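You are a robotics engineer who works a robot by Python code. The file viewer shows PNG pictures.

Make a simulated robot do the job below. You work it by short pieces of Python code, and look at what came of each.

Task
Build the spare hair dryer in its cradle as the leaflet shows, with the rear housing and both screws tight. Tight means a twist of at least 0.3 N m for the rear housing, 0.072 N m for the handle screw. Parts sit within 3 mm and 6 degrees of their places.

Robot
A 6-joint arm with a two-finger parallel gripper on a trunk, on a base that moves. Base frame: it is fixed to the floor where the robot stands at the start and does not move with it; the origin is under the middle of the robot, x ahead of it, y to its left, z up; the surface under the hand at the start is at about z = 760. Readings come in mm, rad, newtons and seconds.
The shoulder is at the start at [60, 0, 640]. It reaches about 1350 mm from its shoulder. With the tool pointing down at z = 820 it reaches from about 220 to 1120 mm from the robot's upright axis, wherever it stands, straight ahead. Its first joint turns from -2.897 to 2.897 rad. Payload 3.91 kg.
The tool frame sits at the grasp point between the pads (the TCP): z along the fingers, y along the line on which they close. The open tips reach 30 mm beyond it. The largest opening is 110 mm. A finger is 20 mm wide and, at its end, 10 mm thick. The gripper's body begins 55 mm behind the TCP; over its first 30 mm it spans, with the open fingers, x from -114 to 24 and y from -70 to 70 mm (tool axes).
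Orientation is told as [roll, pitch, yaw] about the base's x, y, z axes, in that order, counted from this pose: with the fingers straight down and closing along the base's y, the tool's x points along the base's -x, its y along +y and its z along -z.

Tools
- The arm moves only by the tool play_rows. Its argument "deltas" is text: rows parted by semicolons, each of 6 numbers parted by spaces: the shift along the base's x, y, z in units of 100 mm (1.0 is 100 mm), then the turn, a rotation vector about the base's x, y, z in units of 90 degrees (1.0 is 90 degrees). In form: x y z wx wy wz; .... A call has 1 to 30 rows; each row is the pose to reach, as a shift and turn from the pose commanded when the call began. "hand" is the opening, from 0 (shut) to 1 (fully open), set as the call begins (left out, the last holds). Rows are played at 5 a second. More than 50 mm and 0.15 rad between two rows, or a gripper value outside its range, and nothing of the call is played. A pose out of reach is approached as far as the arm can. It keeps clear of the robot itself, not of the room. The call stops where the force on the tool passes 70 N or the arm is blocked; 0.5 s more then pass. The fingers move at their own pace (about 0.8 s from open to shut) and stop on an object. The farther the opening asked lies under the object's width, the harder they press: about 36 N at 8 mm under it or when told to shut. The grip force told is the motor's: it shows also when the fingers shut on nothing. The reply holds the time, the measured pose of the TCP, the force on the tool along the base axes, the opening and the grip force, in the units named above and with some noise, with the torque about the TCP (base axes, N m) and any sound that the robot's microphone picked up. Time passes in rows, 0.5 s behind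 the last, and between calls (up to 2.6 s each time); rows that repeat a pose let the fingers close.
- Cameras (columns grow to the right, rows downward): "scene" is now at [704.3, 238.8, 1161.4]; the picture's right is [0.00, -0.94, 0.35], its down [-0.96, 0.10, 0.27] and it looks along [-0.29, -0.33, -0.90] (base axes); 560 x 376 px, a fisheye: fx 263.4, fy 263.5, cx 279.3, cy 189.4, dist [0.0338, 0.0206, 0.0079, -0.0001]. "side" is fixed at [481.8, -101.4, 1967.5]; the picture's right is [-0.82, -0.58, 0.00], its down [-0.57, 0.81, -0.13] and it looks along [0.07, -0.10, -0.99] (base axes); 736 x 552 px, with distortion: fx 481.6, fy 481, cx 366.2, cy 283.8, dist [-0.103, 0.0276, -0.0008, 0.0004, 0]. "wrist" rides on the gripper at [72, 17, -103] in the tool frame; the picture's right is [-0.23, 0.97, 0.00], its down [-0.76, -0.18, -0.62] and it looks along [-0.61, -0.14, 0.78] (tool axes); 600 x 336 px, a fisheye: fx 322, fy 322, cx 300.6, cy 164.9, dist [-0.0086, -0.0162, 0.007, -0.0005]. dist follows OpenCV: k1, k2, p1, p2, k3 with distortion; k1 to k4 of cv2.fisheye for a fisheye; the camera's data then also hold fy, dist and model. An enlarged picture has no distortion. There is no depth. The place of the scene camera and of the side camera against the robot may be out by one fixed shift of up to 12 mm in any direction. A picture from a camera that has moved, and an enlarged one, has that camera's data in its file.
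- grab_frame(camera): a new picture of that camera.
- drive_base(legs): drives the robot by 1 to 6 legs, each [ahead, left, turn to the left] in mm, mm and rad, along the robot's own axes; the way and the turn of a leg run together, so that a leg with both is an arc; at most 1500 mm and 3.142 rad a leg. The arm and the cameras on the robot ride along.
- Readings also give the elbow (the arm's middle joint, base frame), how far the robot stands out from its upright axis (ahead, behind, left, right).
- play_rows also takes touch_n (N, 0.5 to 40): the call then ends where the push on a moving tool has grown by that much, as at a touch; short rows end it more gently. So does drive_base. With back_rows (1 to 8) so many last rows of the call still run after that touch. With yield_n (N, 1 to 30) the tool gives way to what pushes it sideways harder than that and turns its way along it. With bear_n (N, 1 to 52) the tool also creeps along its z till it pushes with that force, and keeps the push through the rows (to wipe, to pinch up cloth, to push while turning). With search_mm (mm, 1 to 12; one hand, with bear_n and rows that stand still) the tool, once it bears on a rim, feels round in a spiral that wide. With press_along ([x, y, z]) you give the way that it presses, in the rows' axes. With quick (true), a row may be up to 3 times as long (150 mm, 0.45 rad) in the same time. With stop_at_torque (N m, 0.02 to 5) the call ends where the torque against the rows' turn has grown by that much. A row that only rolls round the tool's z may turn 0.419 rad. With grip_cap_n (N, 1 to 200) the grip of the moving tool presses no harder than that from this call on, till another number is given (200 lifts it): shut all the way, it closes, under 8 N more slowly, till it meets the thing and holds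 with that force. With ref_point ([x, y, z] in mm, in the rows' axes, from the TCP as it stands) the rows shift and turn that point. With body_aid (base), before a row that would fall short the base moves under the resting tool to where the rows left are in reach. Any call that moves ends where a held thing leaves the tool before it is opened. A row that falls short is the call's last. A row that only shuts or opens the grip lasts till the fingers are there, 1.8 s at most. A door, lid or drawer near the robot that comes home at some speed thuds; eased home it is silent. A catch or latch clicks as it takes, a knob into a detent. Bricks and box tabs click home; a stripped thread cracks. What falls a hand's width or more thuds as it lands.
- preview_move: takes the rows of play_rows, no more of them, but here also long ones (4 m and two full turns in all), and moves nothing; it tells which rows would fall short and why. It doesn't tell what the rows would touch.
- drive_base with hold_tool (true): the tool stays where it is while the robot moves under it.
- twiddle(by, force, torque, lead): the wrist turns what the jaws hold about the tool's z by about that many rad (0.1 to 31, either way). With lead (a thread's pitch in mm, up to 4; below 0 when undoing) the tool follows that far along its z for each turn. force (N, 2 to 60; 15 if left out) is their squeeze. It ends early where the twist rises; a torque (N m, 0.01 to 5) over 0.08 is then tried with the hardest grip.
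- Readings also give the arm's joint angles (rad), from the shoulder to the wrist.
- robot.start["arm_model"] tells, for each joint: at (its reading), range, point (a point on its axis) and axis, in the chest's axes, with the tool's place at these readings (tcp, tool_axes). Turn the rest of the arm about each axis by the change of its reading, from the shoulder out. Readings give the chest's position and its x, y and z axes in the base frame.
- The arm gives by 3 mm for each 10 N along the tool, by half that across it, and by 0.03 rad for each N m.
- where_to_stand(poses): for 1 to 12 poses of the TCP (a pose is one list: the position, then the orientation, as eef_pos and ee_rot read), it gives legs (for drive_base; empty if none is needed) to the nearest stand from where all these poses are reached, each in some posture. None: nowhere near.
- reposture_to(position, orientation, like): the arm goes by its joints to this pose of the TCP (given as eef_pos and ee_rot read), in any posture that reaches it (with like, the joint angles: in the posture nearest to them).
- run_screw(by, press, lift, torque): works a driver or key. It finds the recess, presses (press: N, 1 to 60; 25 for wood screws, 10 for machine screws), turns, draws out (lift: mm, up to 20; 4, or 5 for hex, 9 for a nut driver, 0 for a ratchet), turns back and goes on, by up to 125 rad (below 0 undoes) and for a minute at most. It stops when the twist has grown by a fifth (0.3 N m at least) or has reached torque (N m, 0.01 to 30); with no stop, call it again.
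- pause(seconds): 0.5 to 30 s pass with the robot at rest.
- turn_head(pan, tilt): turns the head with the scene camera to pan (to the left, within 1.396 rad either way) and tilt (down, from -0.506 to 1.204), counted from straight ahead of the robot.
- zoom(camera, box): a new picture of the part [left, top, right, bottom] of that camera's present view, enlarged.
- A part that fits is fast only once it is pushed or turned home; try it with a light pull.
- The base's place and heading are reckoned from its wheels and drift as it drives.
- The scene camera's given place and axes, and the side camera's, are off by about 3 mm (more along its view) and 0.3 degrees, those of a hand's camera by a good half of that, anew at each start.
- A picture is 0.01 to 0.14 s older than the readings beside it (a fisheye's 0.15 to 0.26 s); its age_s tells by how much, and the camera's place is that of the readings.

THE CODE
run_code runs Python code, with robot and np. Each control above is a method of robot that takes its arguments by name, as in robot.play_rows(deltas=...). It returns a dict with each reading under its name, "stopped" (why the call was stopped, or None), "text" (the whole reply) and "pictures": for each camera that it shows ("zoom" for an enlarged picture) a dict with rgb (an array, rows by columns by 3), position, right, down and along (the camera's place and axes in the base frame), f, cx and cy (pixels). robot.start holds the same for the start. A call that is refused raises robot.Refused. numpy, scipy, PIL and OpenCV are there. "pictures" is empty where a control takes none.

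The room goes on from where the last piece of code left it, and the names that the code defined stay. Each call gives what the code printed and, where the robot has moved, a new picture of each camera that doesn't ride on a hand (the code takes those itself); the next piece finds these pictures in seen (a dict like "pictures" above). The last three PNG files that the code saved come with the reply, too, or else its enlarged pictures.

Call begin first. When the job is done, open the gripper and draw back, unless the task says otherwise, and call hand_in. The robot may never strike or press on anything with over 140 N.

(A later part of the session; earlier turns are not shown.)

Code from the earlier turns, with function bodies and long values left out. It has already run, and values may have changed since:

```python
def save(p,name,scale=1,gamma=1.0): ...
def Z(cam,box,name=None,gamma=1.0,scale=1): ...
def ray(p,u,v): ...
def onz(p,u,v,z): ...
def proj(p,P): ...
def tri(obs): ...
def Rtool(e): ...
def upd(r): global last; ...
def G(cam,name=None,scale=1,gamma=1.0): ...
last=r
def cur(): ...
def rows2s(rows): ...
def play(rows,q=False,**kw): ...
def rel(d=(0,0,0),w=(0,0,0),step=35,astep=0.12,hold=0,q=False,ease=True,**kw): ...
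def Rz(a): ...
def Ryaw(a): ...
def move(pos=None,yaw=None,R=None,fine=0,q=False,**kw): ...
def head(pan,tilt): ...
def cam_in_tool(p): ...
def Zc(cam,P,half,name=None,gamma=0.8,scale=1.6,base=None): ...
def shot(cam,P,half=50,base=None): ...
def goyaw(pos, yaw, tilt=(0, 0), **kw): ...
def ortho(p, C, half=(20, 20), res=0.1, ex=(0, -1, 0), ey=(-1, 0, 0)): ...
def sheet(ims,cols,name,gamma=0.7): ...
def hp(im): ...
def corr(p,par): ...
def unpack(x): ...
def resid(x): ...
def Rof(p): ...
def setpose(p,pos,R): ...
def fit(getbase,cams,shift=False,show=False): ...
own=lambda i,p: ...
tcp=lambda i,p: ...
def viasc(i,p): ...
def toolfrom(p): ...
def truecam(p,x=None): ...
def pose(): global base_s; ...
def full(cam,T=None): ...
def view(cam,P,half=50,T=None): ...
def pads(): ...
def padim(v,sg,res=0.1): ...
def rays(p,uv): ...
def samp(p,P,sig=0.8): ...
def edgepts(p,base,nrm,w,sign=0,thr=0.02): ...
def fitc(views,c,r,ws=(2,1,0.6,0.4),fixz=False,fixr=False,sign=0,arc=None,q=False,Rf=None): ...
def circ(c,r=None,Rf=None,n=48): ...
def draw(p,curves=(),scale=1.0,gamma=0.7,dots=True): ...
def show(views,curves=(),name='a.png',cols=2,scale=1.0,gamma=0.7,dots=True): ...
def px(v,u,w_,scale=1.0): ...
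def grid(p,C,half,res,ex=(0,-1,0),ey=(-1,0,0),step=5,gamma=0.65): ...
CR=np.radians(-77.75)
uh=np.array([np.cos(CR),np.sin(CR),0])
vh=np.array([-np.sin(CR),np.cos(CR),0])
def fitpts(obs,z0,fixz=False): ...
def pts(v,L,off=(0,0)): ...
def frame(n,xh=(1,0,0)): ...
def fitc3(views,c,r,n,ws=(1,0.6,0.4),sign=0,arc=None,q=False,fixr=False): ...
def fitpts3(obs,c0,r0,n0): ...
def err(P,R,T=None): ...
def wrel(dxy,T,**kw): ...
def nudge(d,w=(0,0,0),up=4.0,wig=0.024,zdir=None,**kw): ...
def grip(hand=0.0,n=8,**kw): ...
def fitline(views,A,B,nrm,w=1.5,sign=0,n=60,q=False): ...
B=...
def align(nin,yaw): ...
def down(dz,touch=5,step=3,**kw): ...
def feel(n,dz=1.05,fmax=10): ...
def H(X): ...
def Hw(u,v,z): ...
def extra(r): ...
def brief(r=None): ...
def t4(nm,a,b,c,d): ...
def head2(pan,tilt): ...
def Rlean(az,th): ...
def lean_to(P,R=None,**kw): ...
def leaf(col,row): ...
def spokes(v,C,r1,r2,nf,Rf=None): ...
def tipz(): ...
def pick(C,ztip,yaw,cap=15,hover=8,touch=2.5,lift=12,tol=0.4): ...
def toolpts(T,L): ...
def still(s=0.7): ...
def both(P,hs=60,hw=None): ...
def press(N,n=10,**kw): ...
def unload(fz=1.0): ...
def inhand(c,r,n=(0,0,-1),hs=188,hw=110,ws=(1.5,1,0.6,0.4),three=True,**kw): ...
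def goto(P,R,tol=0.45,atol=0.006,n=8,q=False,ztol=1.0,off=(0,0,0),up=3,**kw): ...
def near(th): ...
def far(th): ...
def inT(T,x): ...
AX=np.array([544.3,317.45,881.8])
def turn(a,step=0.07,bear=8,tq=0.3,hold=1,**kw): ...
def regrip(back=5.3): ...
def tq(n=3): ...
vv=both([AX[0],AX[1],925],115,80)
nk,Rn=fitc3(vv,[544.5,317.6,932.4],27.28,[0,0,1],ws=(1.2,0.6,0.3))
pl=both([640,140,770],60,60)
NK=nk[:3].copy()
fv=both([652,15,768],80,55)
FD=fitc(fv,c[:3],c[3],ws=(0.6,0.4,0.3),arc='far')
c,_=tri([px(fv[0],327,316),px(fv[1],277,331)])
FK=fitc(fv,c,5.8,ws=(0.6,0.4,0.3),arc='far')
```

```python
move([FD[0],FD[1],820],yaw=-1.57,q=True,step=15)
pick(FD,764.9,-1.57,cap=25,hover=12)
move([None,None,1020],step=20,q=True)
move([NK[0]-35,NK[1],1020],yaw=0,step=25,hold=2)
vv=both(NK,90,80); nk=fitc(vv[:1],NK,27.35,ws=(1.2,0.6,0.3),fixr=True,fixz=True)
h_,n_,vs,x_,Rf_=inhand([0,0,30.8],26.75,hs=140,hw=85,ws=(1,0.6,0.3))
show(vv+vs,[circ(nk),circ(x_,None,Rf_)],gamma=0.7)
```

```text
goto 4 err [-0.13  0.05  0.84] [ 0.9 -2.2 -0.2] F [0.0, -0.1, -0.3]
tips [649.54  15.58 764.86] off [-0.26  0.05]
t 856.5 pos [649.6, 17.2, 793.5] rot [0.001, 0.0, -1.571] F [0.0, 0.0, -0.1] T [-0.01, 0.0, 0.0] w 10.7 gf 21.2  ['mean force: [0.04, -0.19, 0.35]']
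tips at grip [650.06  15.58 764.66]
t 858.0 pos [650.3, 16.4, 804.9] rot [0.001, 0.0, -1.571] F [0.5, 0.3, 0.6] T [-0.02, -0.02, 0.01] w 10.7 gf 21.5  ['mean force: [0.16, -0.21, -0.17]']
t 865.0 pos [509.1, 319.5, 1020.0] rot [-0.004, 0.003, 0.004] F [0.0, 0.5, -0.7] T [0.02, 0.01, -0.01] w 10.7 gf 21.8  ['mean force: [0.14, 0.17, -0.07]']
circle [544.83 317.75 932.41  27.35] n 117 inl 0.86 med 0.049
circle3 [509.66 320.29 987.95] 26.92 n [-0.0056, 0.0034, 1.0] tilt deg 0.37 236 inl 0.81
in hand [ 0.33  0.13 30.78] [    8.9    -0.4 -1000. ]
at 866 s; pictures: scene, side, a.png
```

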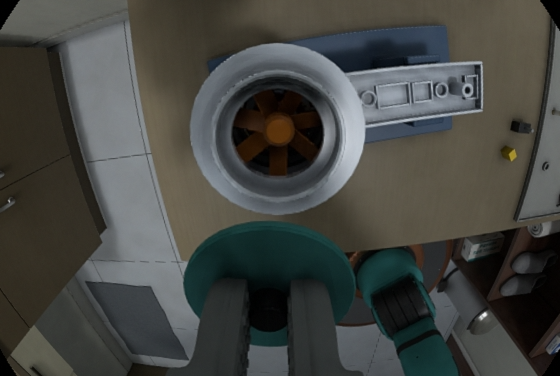

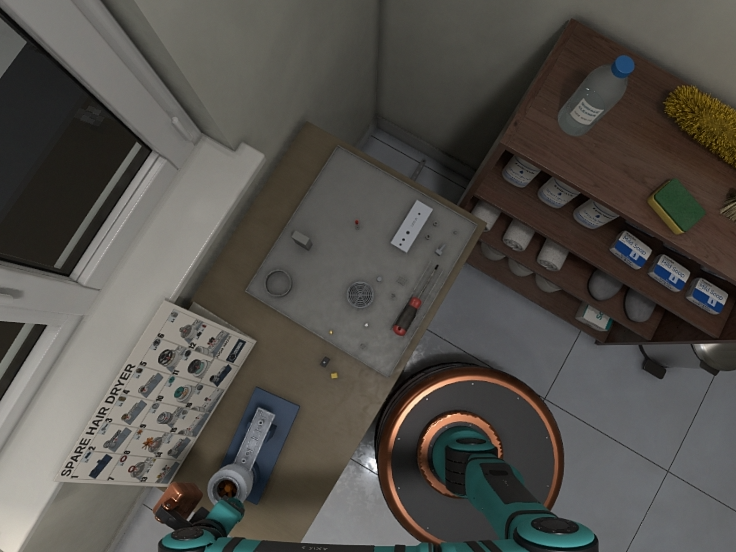

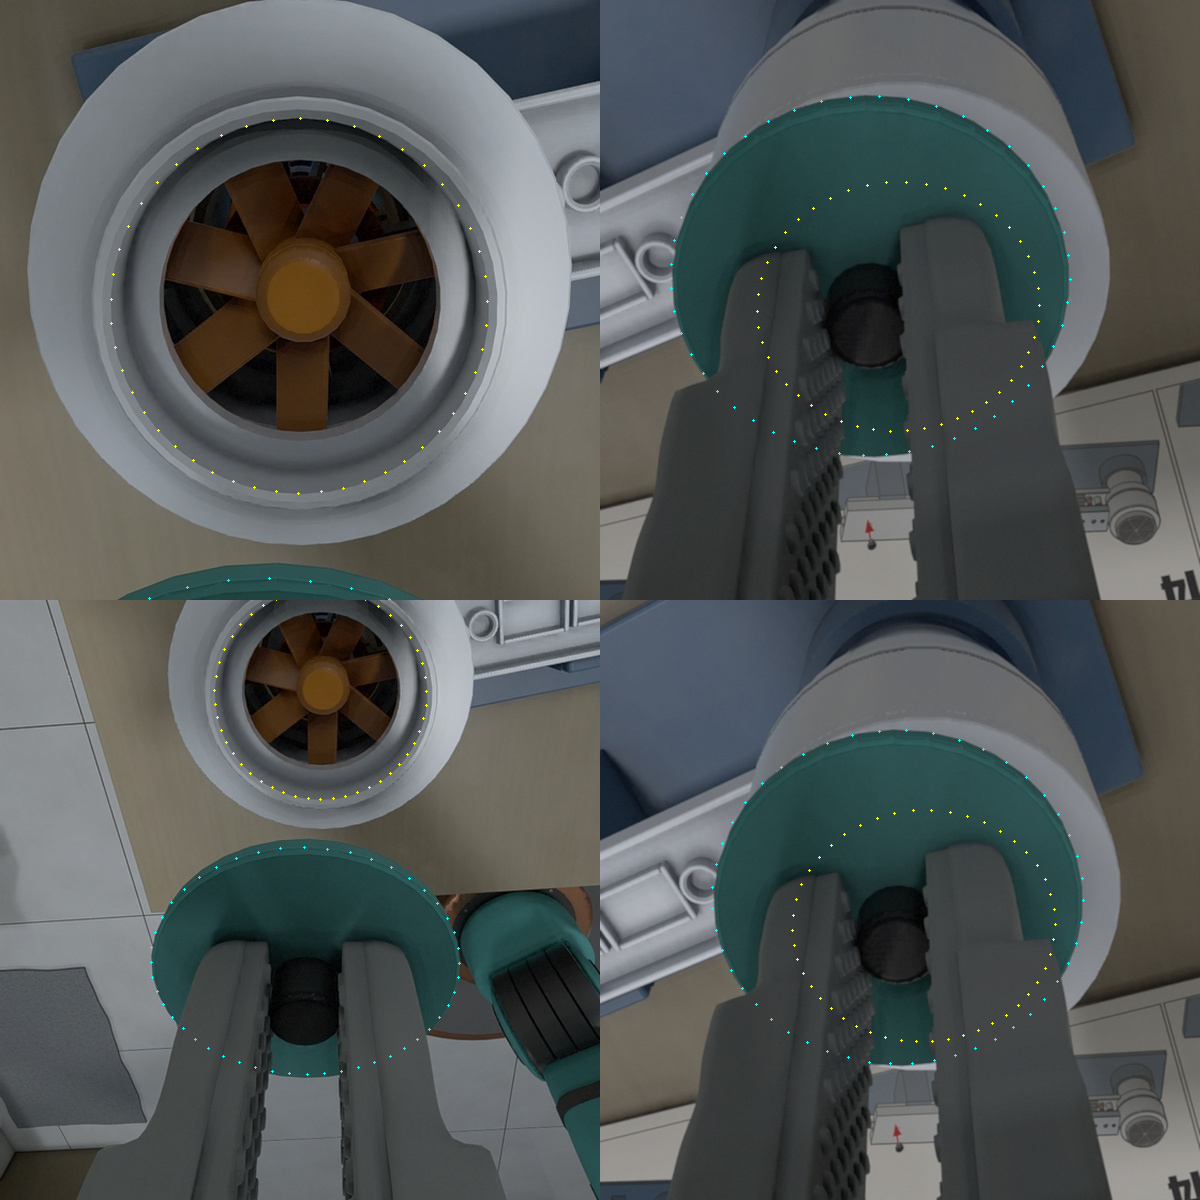

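```python
offb=np.array([0.15,0.1,33.6]); NK=np.array([544.85,317.68,932.4])
move([NK[0],NK[1],1000],q=True,step=15)
goto([NK[0],NK[1],937],0,off=offb,tol=0.3,step=10)
r=down(22,4,step=1.1)
T=pose();print('bottom',T[0]+T[1]@offb)
```

```text
goto 7 err [-0.13  0.15  0.23] [ 2.9 -2.3 -0.2] F [0.3, 0.7, 0.9]
t 883.1 pos [543.8, 317.2, 956.6] rot [-0.001, 0.001, 0.0] F [0.3, -0.2, 2.2] T [0.01, -0.02, 0.0] w 10.7 gf 21.1 STOP stopped in row 16: the force on the tool changed by as much as was ask []
bottom [544.55 317.88 923.39]
at 883 s; pictures: scene, side
```

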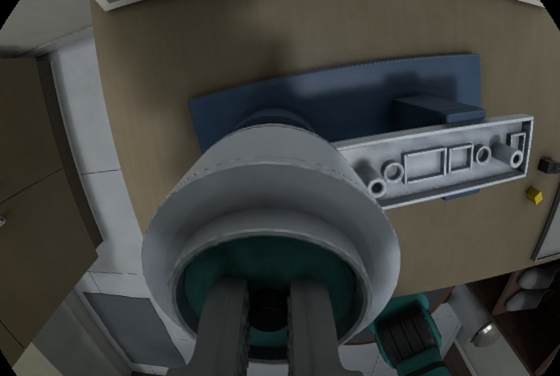

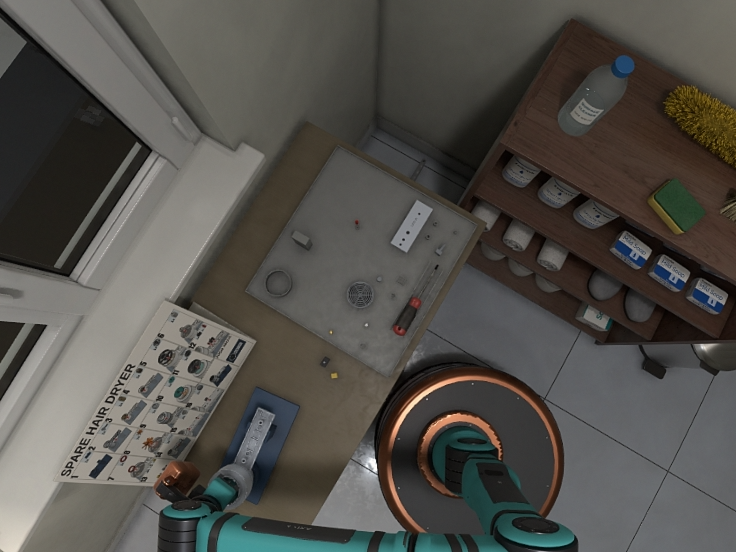

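```python
press(7); unload()
grip(0.165,5,q=True)
rel([0,0,55],step=12,hold=2,q=True)
vv=both([NK[0],NK[1],930],95,70); fk=fitc(vv,[544.6,317.8,934],5.95,ws=(1.0,0.6,0.3),arc='far'); nko=fitc(vv,[544.8,317.7,933.5],29.85,ws=(0.8,0.5,0.3),arc='far')
move([None,None,1020],q=True)
move([560,-100,1000],q=True,hand=0.75)
move([545,-190,880],yaw=0,hold=2)
gv=both([568,-190,778],85,65)
show(vv+gv,[circ(fk),circ(nko)])
```

```text
t 885.4 pos [543.8, 317.1, 956.6] rot [-0.001, -0.001, 0.0] F [-0.6, 0.3, 8.2] T [0.04, 0.02, 0.0] w 10.7 gf 21.5  ['mean force: [0.13, 0.56, 6.21]']
  sank [-0.03 -0.03  0.03]
unloaded 0.77 [544.69 317.79 927.51]
circle [544.39 316.67 934.51   5.9 ] n 128 inl 0.96 med 0.04
circle [544.84 317.54 933.32  29.76] n 127 inl 0.91 med 0.045
t 898.2 pos [546.1, -190.6, 877.9] rot [-0.001, 0.001, -0.002] F [-0.4, 0.4, 0.2] T [0.02, -0.02, 0.04] w 82.7 gf 0.2  ['mean force: [0.09, -0.45, -0.02]']
at 899 s; pictures: scene, side, a.png
```

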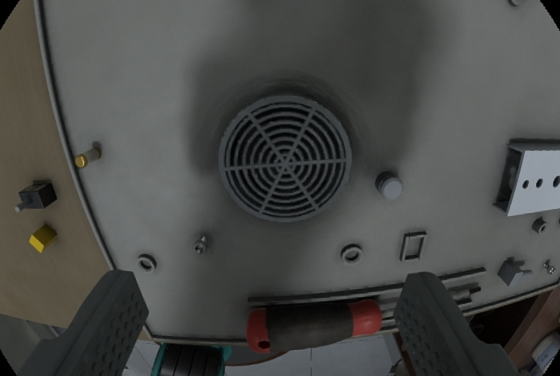

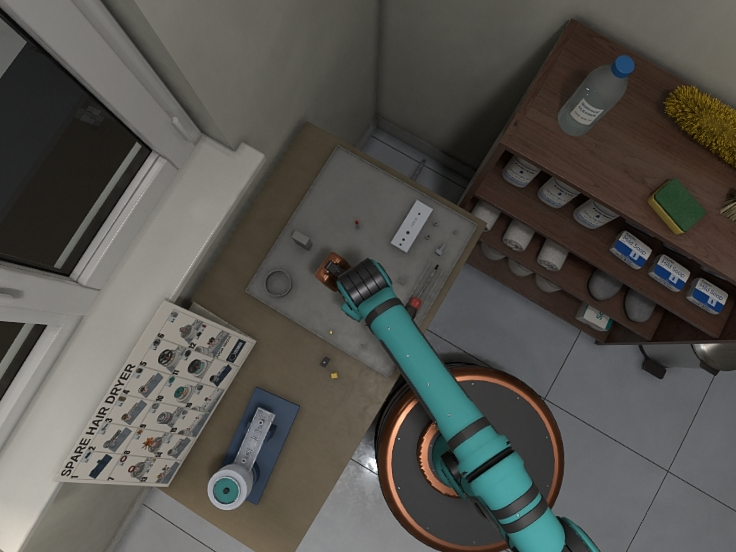

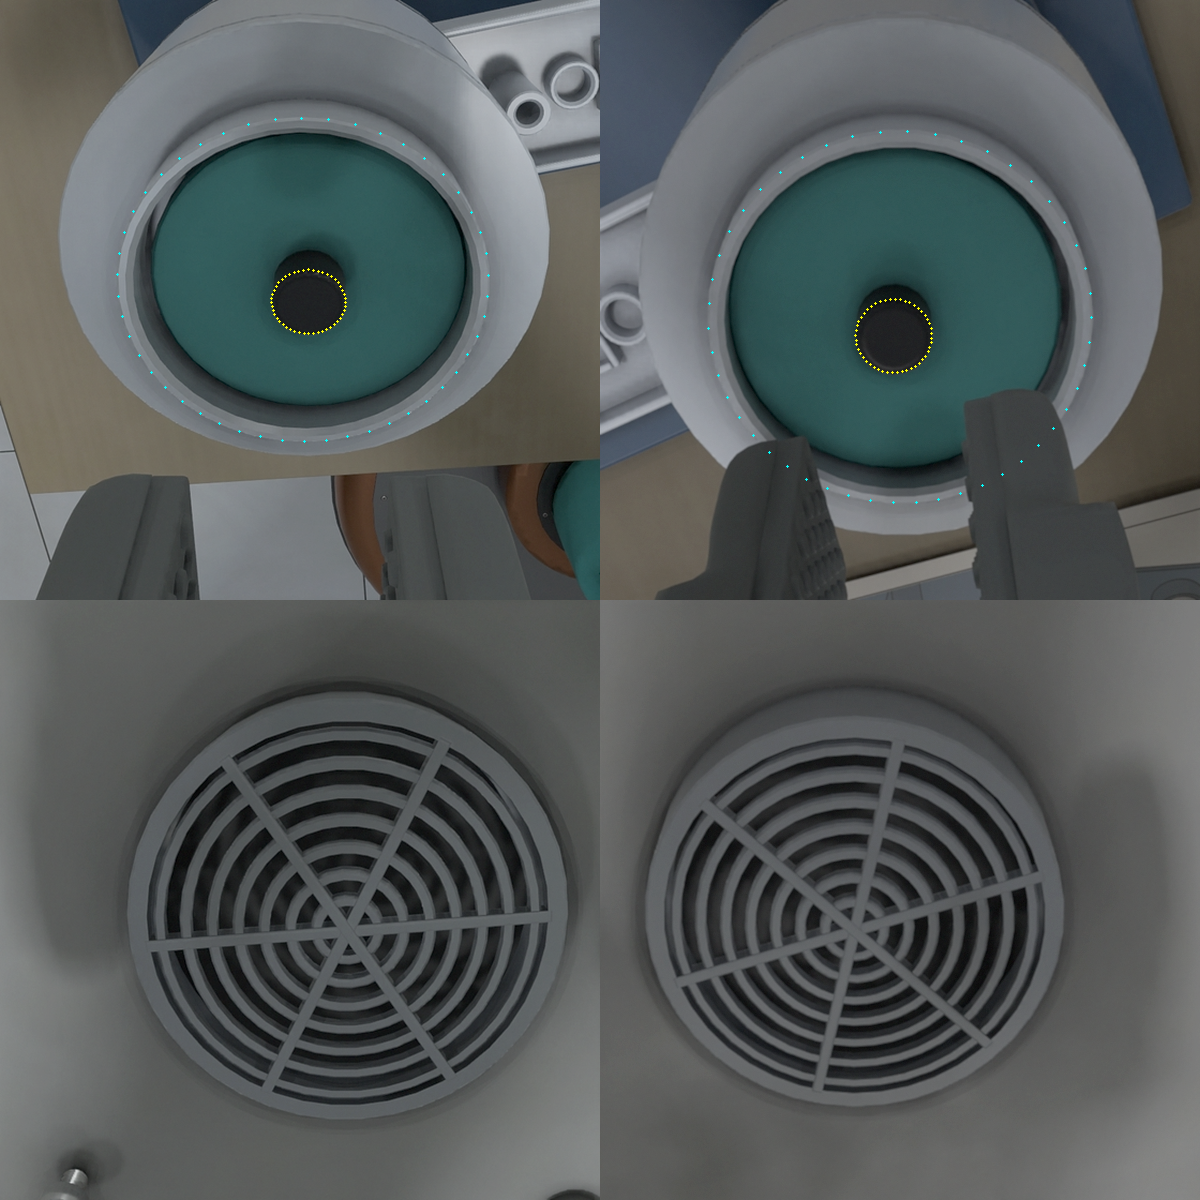

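```python
c,_=tri([px(gv[0],348,332),px(gv[1],255,331)]);print(c,_)
GR=fitc(gv,c,33,ws=(1.5,0.8,0.4,0.3),arc='far')
a_=onz(*px(gv[0],150,347),GR[2]);b_=onz(*px(gv[0],548,316),GR[2]); gdir=np.arctan2(*(b_-a_)[1::-1]); print(np.degrees(gdir))
GI=fitc(gv,GR[:3],GR[3]-3,ws=(0.6,0.4,0.3),arc='near')
show(gv,[circ(GR),circ(GI),circ([GR[0],GR[1],766.1,GR[3]])])
```

```text
[ 566.35 -196.57  781.68] [0.1, 0.1]
circle [ 566.33 -196.59  781.04   33.4 ] n 128 inl 1.0 med 0.039
-85.28939859834234
circle [ 566.38 -196.59  781.45   30.4 ] n 128 inl 0.97 med 0.041
at 899 s; pictures: a.png
```

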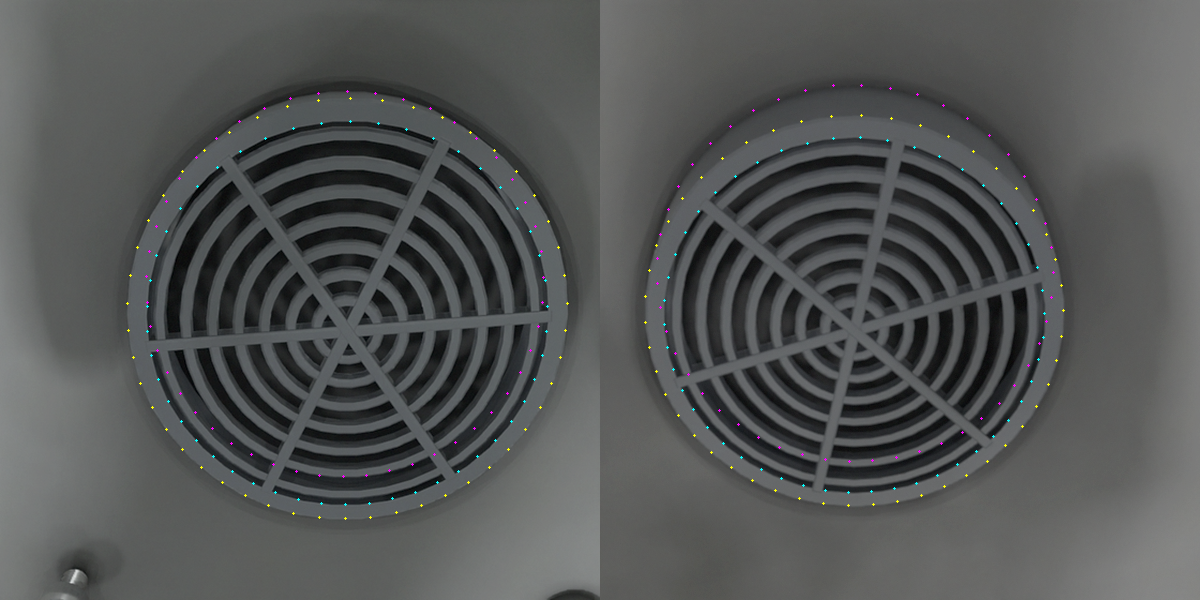

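```python
move([GR[0],GR[1],850],yaw=gdir,q=True,step=15,hand=0.72)
pick(GR,770.3,gdir,cap=200,hover=16)
move([None,None,1030],step=20,q=True)
YG=CR+np.pi/3
move([NK[0]-45,NK[1]+14,1030],yaw=YG,step=25,hold=2)
vv=both(NK,90,80); nko=fitc(vv[:1],[544.84,317.54,933.3],29.8,ws=(1.0,0.6,0.3),fixr=True,fixz=True)
h_,n_,vs,x_,Rf_=inhand([0,0,18.3],30.4,hs=170,hw=100,ws=(0.8,0.5,0.3))
show(vv+vs,[circ(nko),circ(x_,None,Rf_)],gamma=0.7)
```

```text
goto 8 err [-0.66 -0.29  0.31] [ 1.8  1.9 -1.9] F [-0.4, -0.2, -0.4]
tips [ 566.28 -196.59  770.4 ] off [-0.05  0.  ]
t 919.7 pos [565.6, -197.0, 800.6] rot [0.0, 0.0, -1.486] F [0.4, 1.0, 0.8] T [0.01, -0.04, 0.02] w 66.0 gf 36.4  ['mean force: [-0.01, 0.06, 0.44]']
tips at grip [ 566.17 -196.64  770.26]
t 921.2 pos [566.2, -195.9, 811.6] rot [0.0, 0.0, -1.486] F [0.0, -0.4, -0.1] T [-0.01, 0.03, 0.0] w 66.0 gf 36.1  ['mean force: [0.15, 0.11, -0.15]']
t 930.3 pos [503.1, 332.6, 1031.6] rot [-0.001, -0.001, -0.317] F [-0.1, -0.2, 0.6] T [0.02, 0.01, 0.01] w 66.0 gf 36.1  ['mean force: [-0.09, -0.18, -0.09]']
circle [544.94 317.65 933.3   29.8 ] n 120 inl 0.77 med 0.063
circle3 [ 502.52  333.29 1012.88] 30.33 n [0.0045, 0.0011, 1.0] tilt deg 0.27 236 inl 0.84
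in hand [-0.38  0.03 18.37] [   -5.     -0.4 -1000. ]
at 932 s; pictures: scene, side, a.png
```

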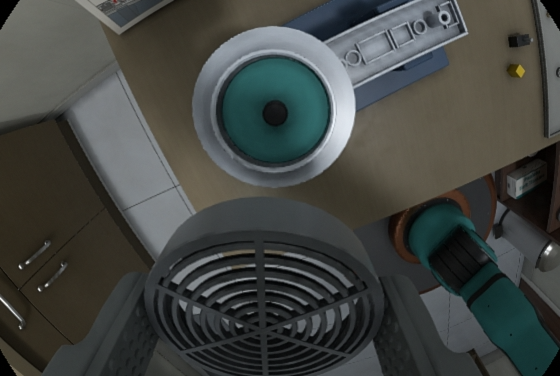

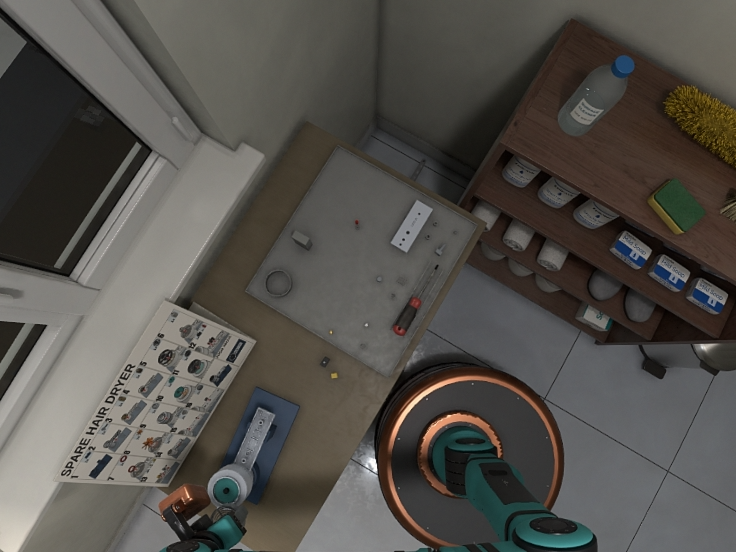

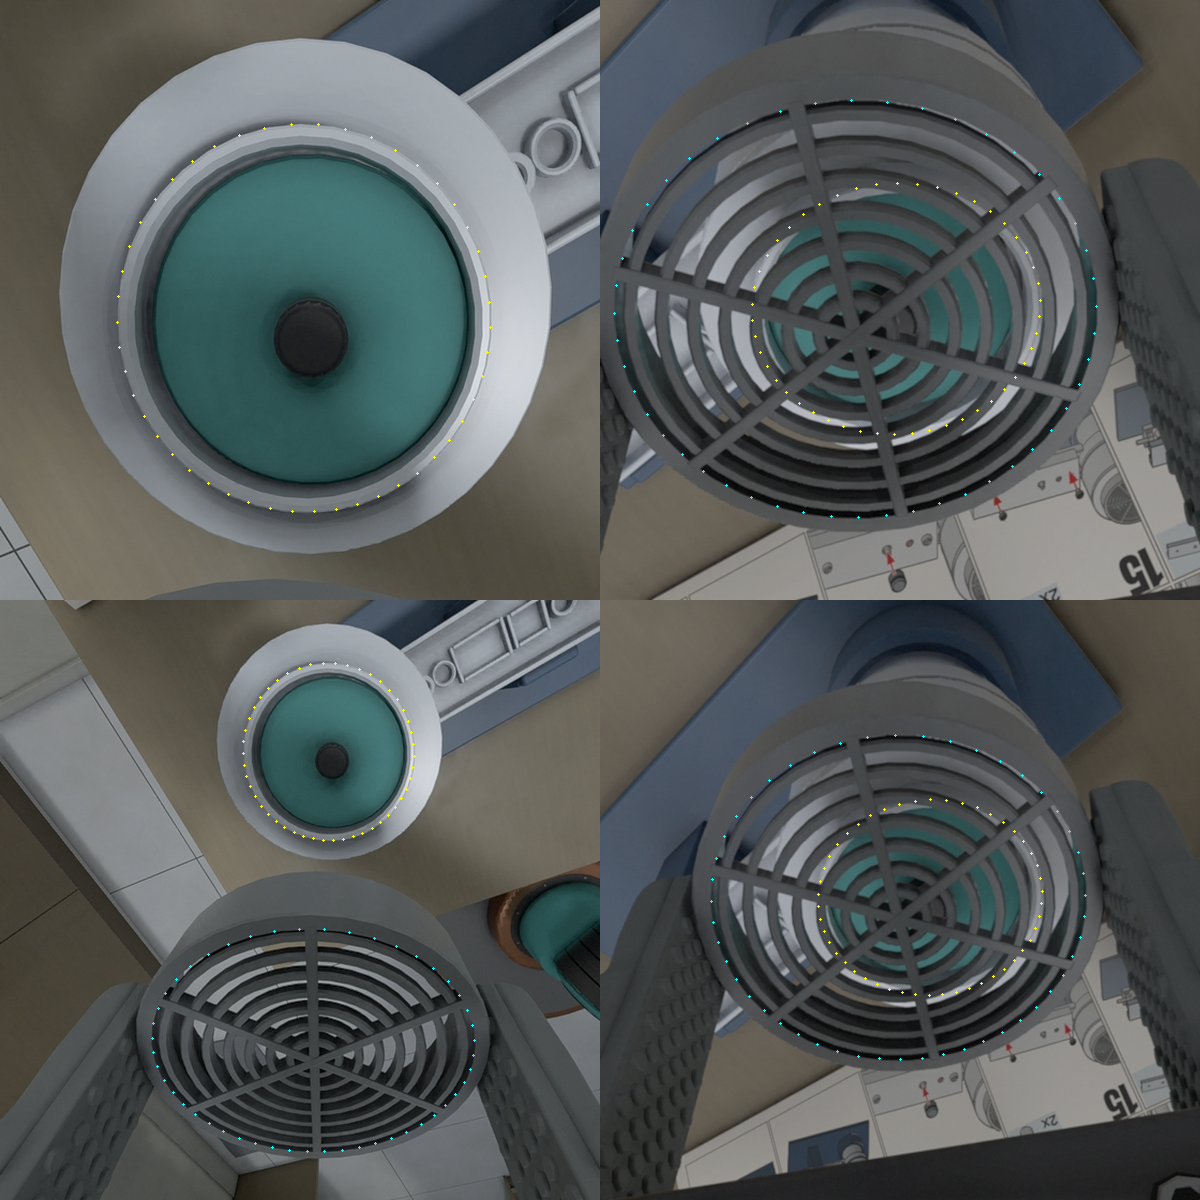

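```python
offb=np.array([-0.25,0.03,33.7]); NK=np.array([544.88,317.6,932.4])
move([NK[0],NK[1],1000],q=True,step=15)
goto([NK[0],NK[1],937.5],YG,off=offb,tol=0.3,step=10)
r=down(22,5,step=1.1)
T=pose();print('bottom',T[0]+T[1]@offb)
```

```text
goto 2 err [-0.13  0.16  0.6 ] [-1.7 -0.8 -1.5] F [-0.1, 0.1, -0.8]
t 940.4 pos [543.9, 317.3, 958.0] rot [-0.001, -0.001, -0.31] F [0.3, -2.1, 4.3] T [-0.1, -0.04, 0.0] w 66.0 gf 36.0 STOP stopped in row 16: the force on the tool changed by as much as was ask ['heard: snap']
bottom [544.82 317.75 924.45]
at 940 s; pictures: scene, side
```

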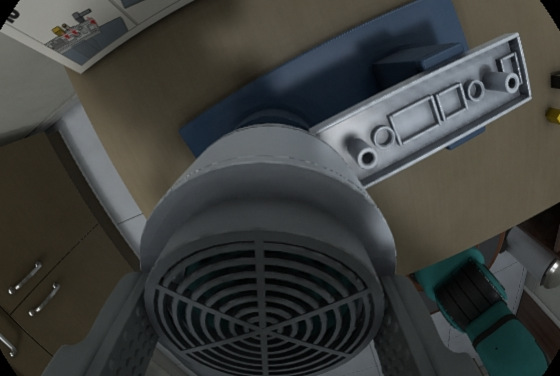

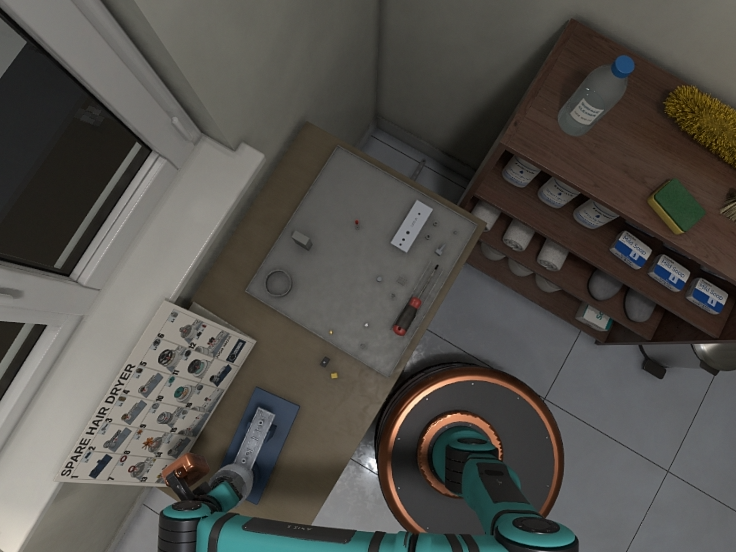

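```python
press(14); unload()
grip(0.7,5,q=True)
rel([0,0,60],step=12,hold=2,q=True)
vv=both([NK[0],NK[1],935],110,75); gi,Rgi=fitc3(vv,[544.85,317.7,939.6],30.35,[0,0,1],ws=(0.8,0.5,0.3))
AX=np.r_[gi[:2],881.8]
move(Hw(85,0,1030),yaw=CR,q=True,hand=0.3)
move(Hw(85,0,935),yaw=CR,hold=2,step=15)
hv1=both(Hw(85,0,856),90,60); hv2=both(Hw(145,0,856),90,60)
post2=fitc(hv2,Hw(147.2,-0.8,867.9),5.5,ws=(1.2,0.6,0.3)); post1=fitc(hv1[1:],Hw(53.5,0,868),5.5,ws=(1.2,0.6,0.3),fixz=True)
sockL=fitc(hv1,Hw(69.2,-0.3,854.1),6.07,ws=(0.9,0.5,0.3),arc='far'); sockF=fitc(hv2,Hw(132.2,-0.7,854.1),6.07,ws=(0.9,0.5,0.3),arc='far')
for n,x in (('post1',post1),('lamp',sockL),('fuse',sockF),('post2',post2)): print(n,H(x))
show(hv1+hv2,[circ(post1),circ(sockL),circ(sockF),circ(post2)])
```

```text
t 942.5 pos [543.9, 317.4, 958.0] rot [-0.001, -0.001, -0.31] F [-0.8, -2.5, 12.5] T [-0.07, 0.02, -0.01] w 66.0 gf 35.8  ['mean force: [0.23, -1.71, 12.47]']
  sank [-0.   -0.09  0.01]
unloaded -1.35 [544.1  318.81 929.34]
circle3 [544.41 318.03 939.75] 30.11 n [-0.0235, -0.0081, 0.9997] tilt deg 1.42 230 inl 0.69
t 957.0 pos [564.1, 235.8, 935.7] rot [0.003, -0.008, -1.36] F [-0.7, -0.7, -0.1] T [-0.01, 0.03, -0.01] w 33.4 gf 0.0  ['mean force: [-0.03, -0.05, -0.53]']
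circle [575.17 172.92 867.28   5.45] n 231 inl 0.64 med 0.106
circle [555.28 266.85 868.     5.44] n 117 inl 0.94 med 0.042
circle [558.72 250.02 853.87   6.09] n 117 inl 0.55 med 0.126
circle [571.9  189.03 856.04   5.25] n 122 inl 0.55 med 0.133
post1 [ 52.32  -0.23 868.  ]
lamp [ 69.5   -0.45 853.87]
fuse [131.9   -0.51 856.04]
post2 [148.34  -0.73 867.28]
at 958 s; pictures: scene, side, a.png
```

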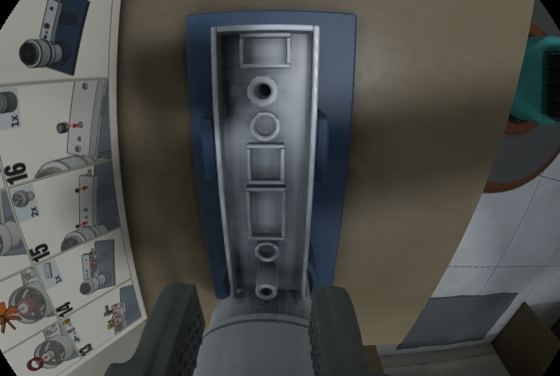

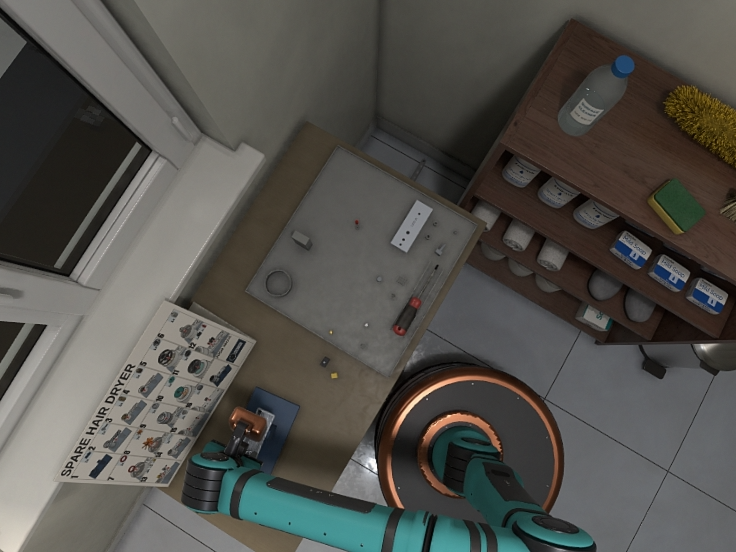

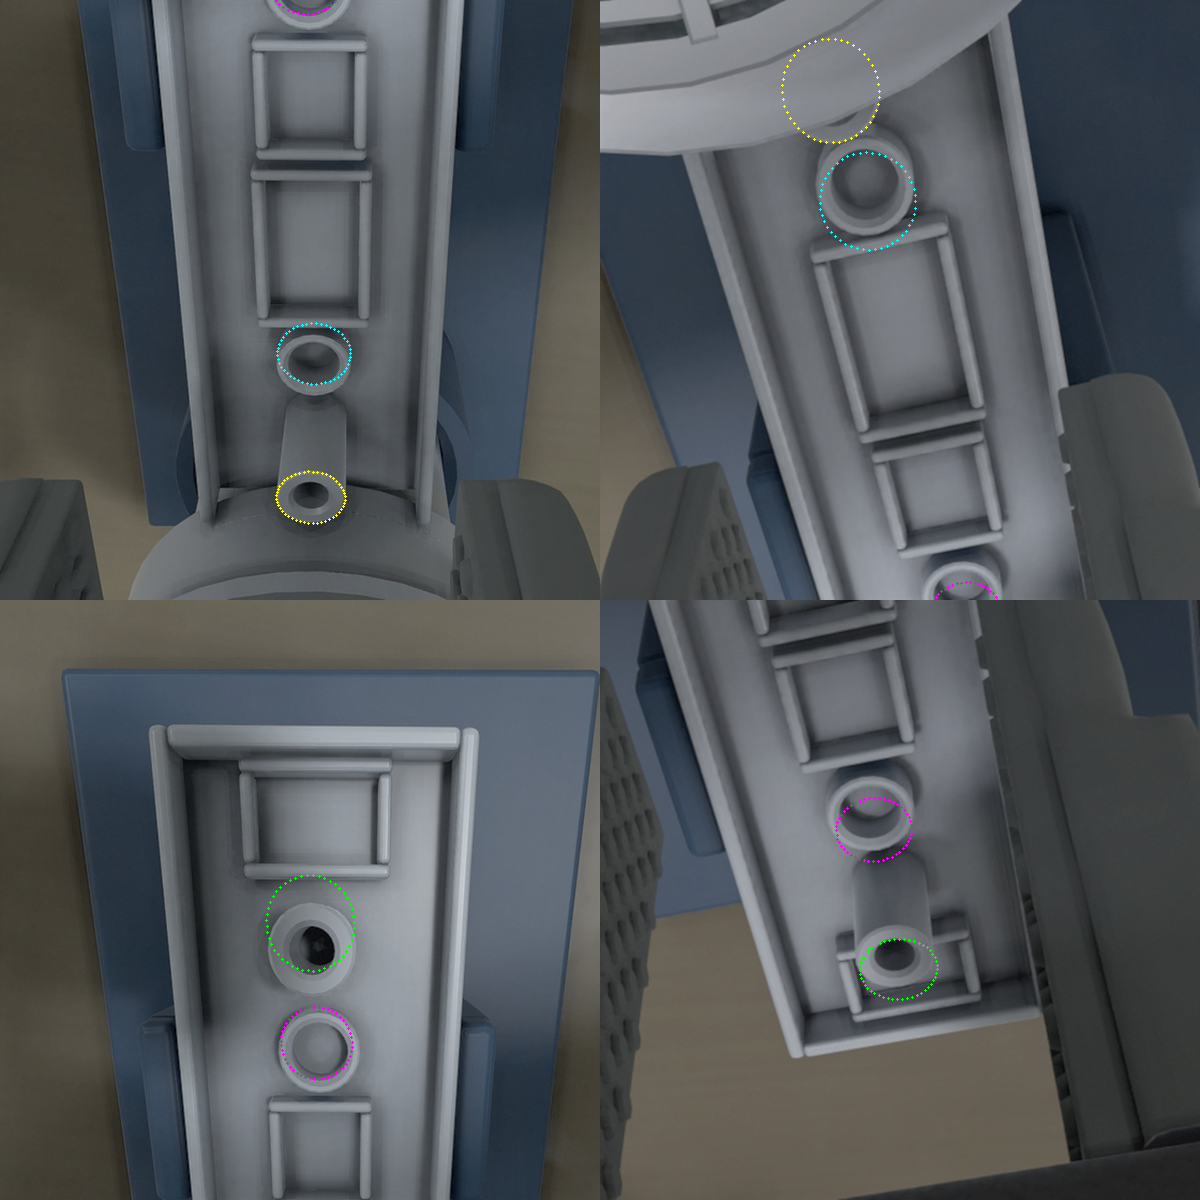

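```python
c,e=tri([px(hv2[0],312,347),px(hv2[1],295,358)]);print(H(c),e); post2=fitc(hv2,c,5.5,ws=(0.6,0.4,0.3))
c,e=tri([px(hv2[0],319,451),px(hv2[1],271,214)]);print(H(c),e); sockF=fitc(hv2,c,6.07,ws=(0.6,0.4,0.3),arc='far')
c,e=tri([px(hv1[0],314,364),px(hv1[1],265,186)]);print(H(c),e); sockL=fitc(hv1,c,6.07,ws=(0.6,0.4,0.3),arc='far')
post1=fitc(hv1[:1],onz(*px(hv1[0],311,497),868),5.5,ws=(0.6,0.4,0.3),fixz=True)
for n,x in (('post1',post1),('lamp',sockL),('fuse',sockF),('post2',post2)): print(n,H(x))
print(onz(*px(hv2[0],63,71),770.3),onz(*px(hv2[0],599,72),770.3))
c,e=tri([px(vv[0],300,300),px(vv[1],300,300)])
show(vv,[circ(gi,None,Rgi)],name='b.png')
show(hv1+hv2,[circ(post1),circ(sockL),circ(sockF),circ(post2)])
```

```text
[145.77  -0.82 867.72] [0.02, 0.02]
circle [574.47 175.78 867.76   5.5 ] n 228 inl 0.91 med 0.04
[130.52  -0.65 853.86] [0.05, 0.05]
circle [571.42 190.47 854.17   6.04] n 128 inl 0.97 med 0.037
[ 67.47  -0.35 853.72] [0.02, 0.02]
circle [558.39 252.12 853.93   6.17] n 128 inl 0.95 med 0.033
circle [555.44 266.5  868.     5.47] n 118 inl 0.93 med 0.035
post1 [ 52.7   -0.16 868.  ]
lamp [ 67.38  -0.32 853.93]
fuse [130.39  -0.67 854.17]
post2 [145.4   -0.81 867.76]
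[644.21 136.16 770.3 ] [527.96 111.02 770.3 ]
at 958 s; pictures: b.png, a.png
```

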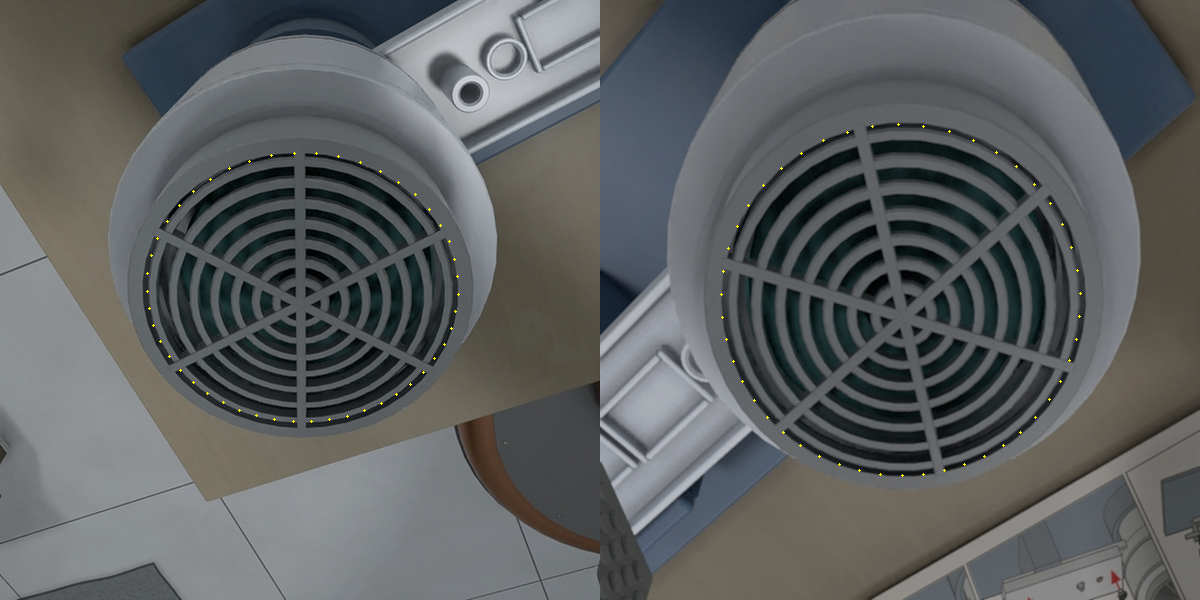

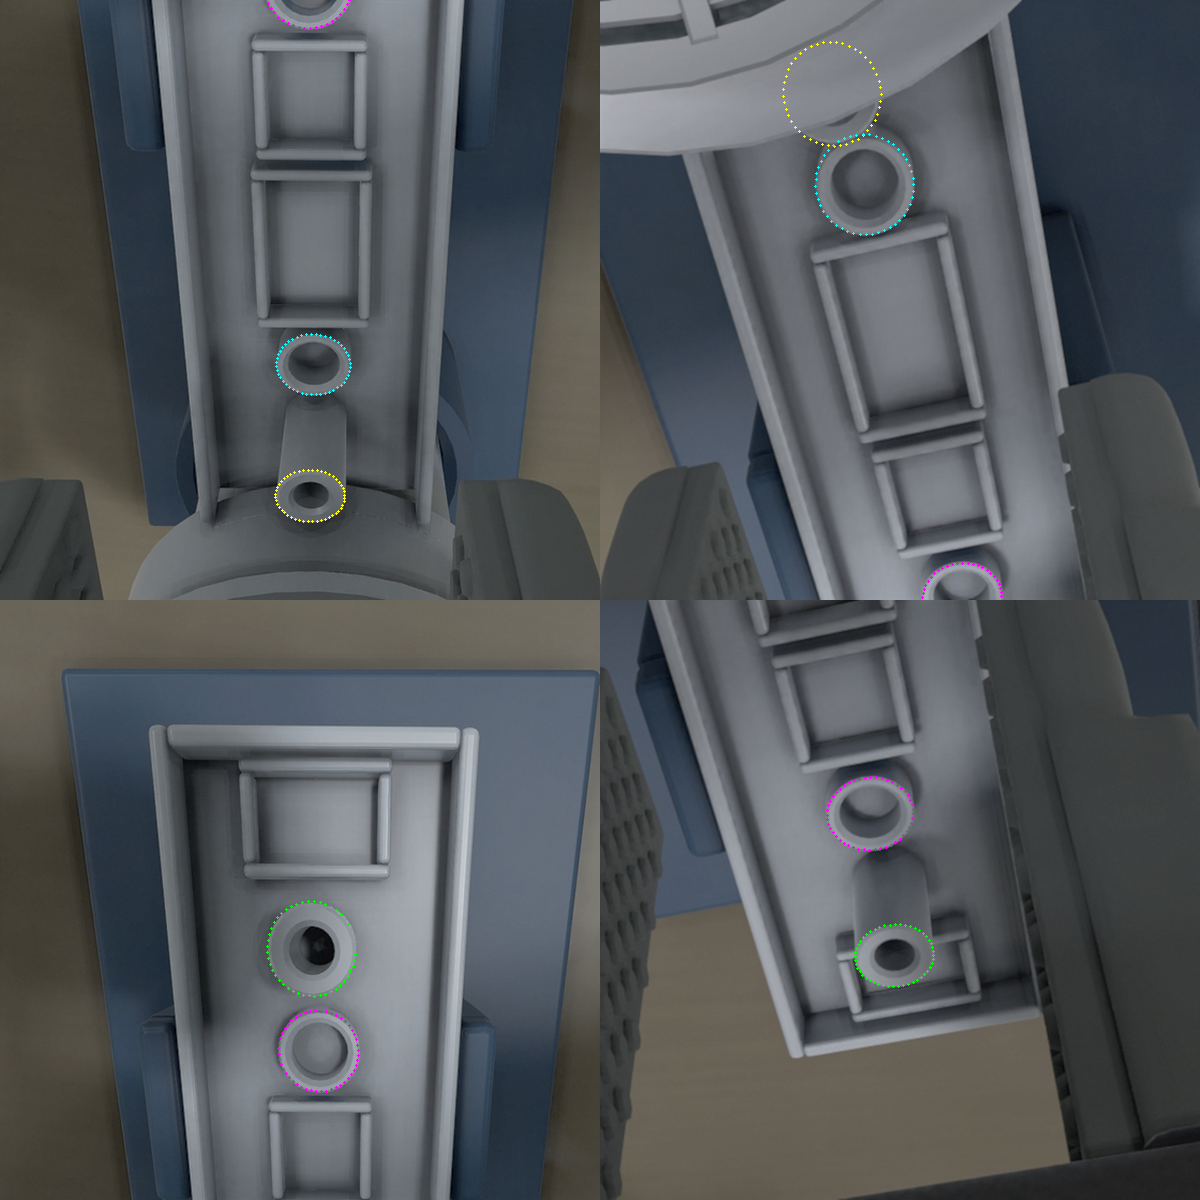

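```python
def setframe(Pa,ua,Pb,ub):
    global AX,uh,vh,HD
    d=np.array(Pb[:2])-np.array(Pa[:2]); HD=np.arctan2(d[1],d[0]); uh=np.array([np.cos(HD),np.sin(HD),0]); vh=np.array([-np.sin(HD),np.cos(HD),0])
    AX=np.r_[(np.array(Pa[:2])+np.array(Pb[:2]))/2-uh[:2]*(ua+ub)/2,881.8]; print('frame',AX,np.degrees(HD).round(2),'len',np.linalg.norm(d).round(2))
setframe(sockL,68.9,post2,146.9)
def rect(views,u0,u1,hv,z,w=0.8):
    "outer or inner edges of a pocket at height z"
    o=[]
    for A,B,n in ((Hw(u0,-hv+2,z),Hw(u0,hv-2,z),uh),(Hw(u1,-hv+2,z),Hw(u1,hv-2,z),uh),(Hw(u0+2,-hv,z),Hw(u1-2,-hv,z),vh),(Hw(u0+2,hv,z),Hw(u1-2,hv,z),vh)):
        a,b=fitline(views,A,B,n,w,q=True); o.append(H((a+b)/2))
    return o
save(np.vstack([np.hstack([grid(a,Hw(92,0,853),(32,14),0.1,uh,-vh),grid(b,Hw(148,0,853),(32,14),0.1,uh,-vh)]) for a,b in zip(hv1,hv2)]),'a.png')
```

```text
frame [544.2  319.53 881.8 ] -78.11 len 78.02
at 958 s; pictures: a.png
```

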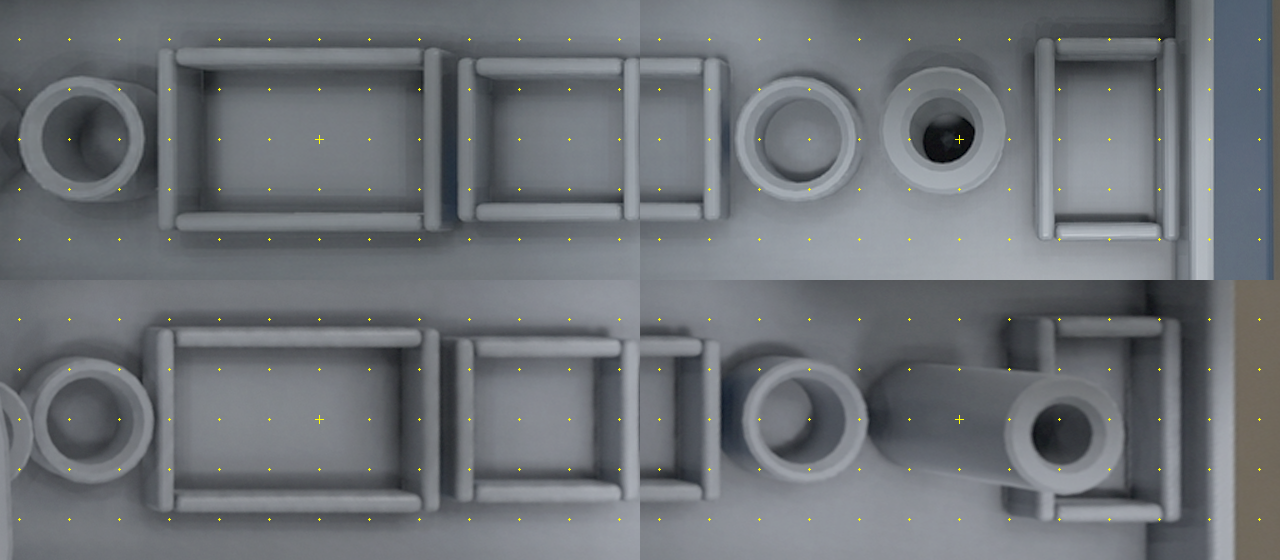

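```python
US,UC,UR=89.95,114.95,162.8
move([None,None,1000],q=True)
move([620,-200,980],yaw=0,q=True,hand=0.18)
move([668,-345,860],yaw=0,hold=2)
lv=both([683,-337,778],45,35)
show(lv,scale=1.1)
```

```text
t 965.8 pos [669.4, -343.7, 857.3] rot [0.006, 0.0, 0.002] F [0.1, 0.0, -0.4] T [-0.02, -0.02, 0.01] w 19.5 gf 0.1  ['mean force: [0.09, 0.04, 0.22]']
at 966 s; pictures: scene, side, a.png
```

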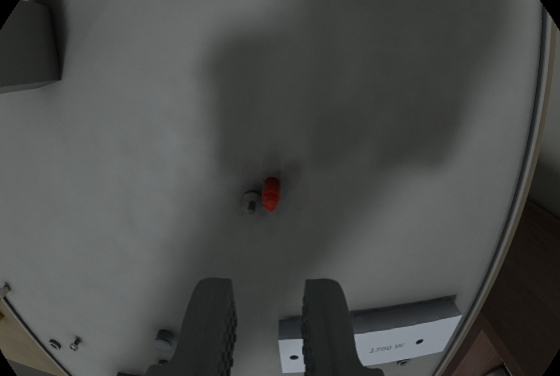

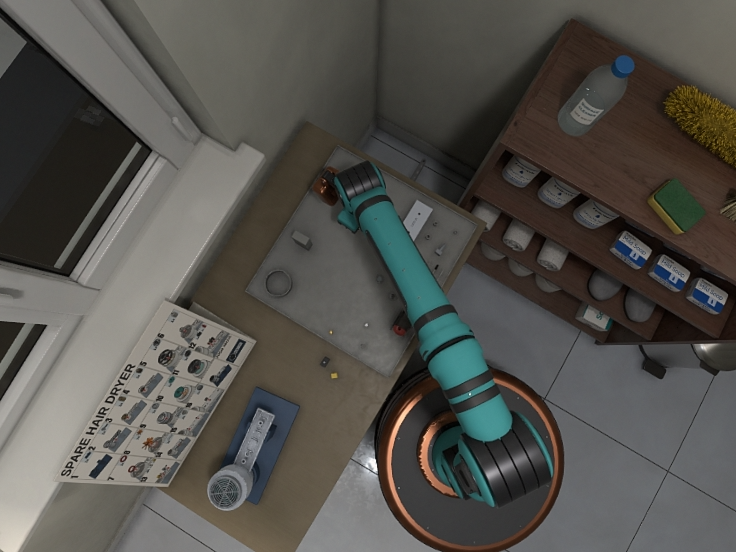

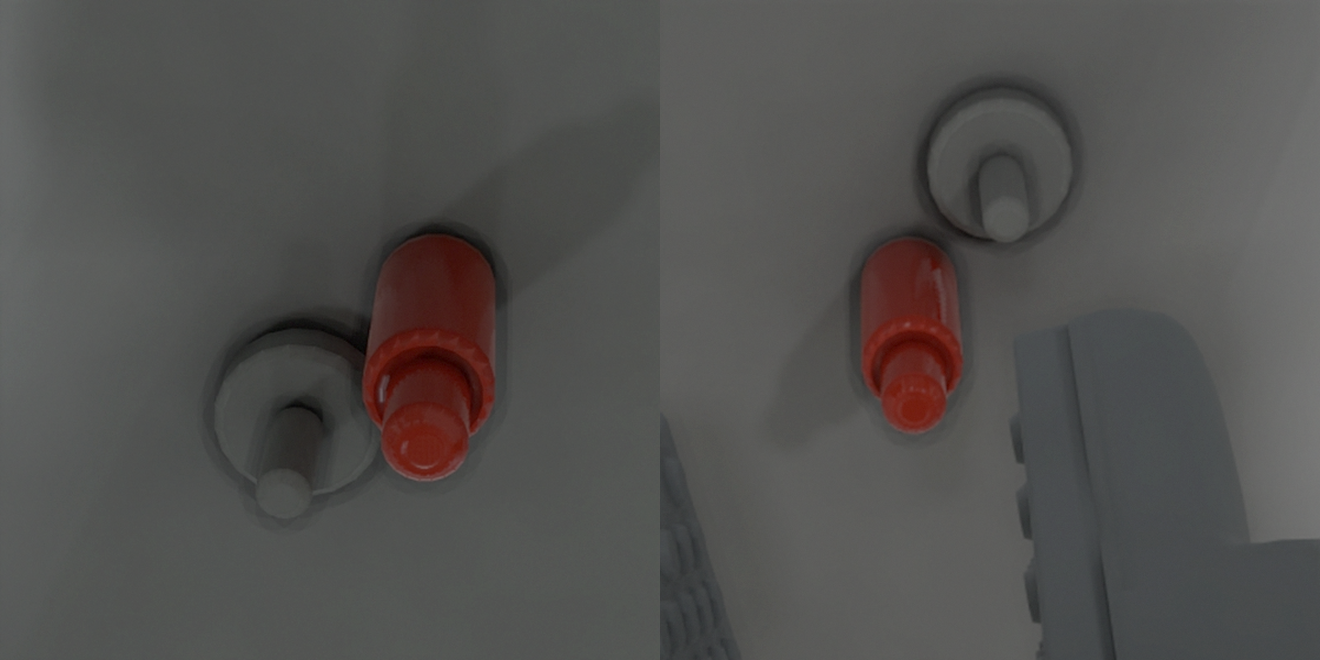

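```python
S=1.1
lt,e=tri([px(lv[0],425,448,S),px(lv[1],254,407,S)]);print('lamp top',lt,e)
pt,e=tri([px(lv[0],284,494,S),px(lv[1],345,219,S)]);print('pin top',pt,e)
LS=fitc(lv,[lt[0],lt[1],783.5],3.8,ws=(0.6,0.4,0.25),arc=near(-0.3))
LB=fitc(lv,[lt[0],lt[1],766.6],3.8,ws=(0.6,0.4,0.25),arc=near(0.3))
show(lv,[circ(LS),circ(LB)],scale=1.1)
```

```text
lamp top [ 681.25 -343.04  789.98] [0.02, 0.02]
pin top [ 672.46 -333.74  779.67] [0.02, 0.02]
circle [ 680.92 -343.    784.07    3.9 ] n 137 inl 0.73 med 0.08
circle [ 681.29 -343.03  767.03    3.95] n 96 inl 0.97 med 0.02
at 966 s; pictures: a.png
```

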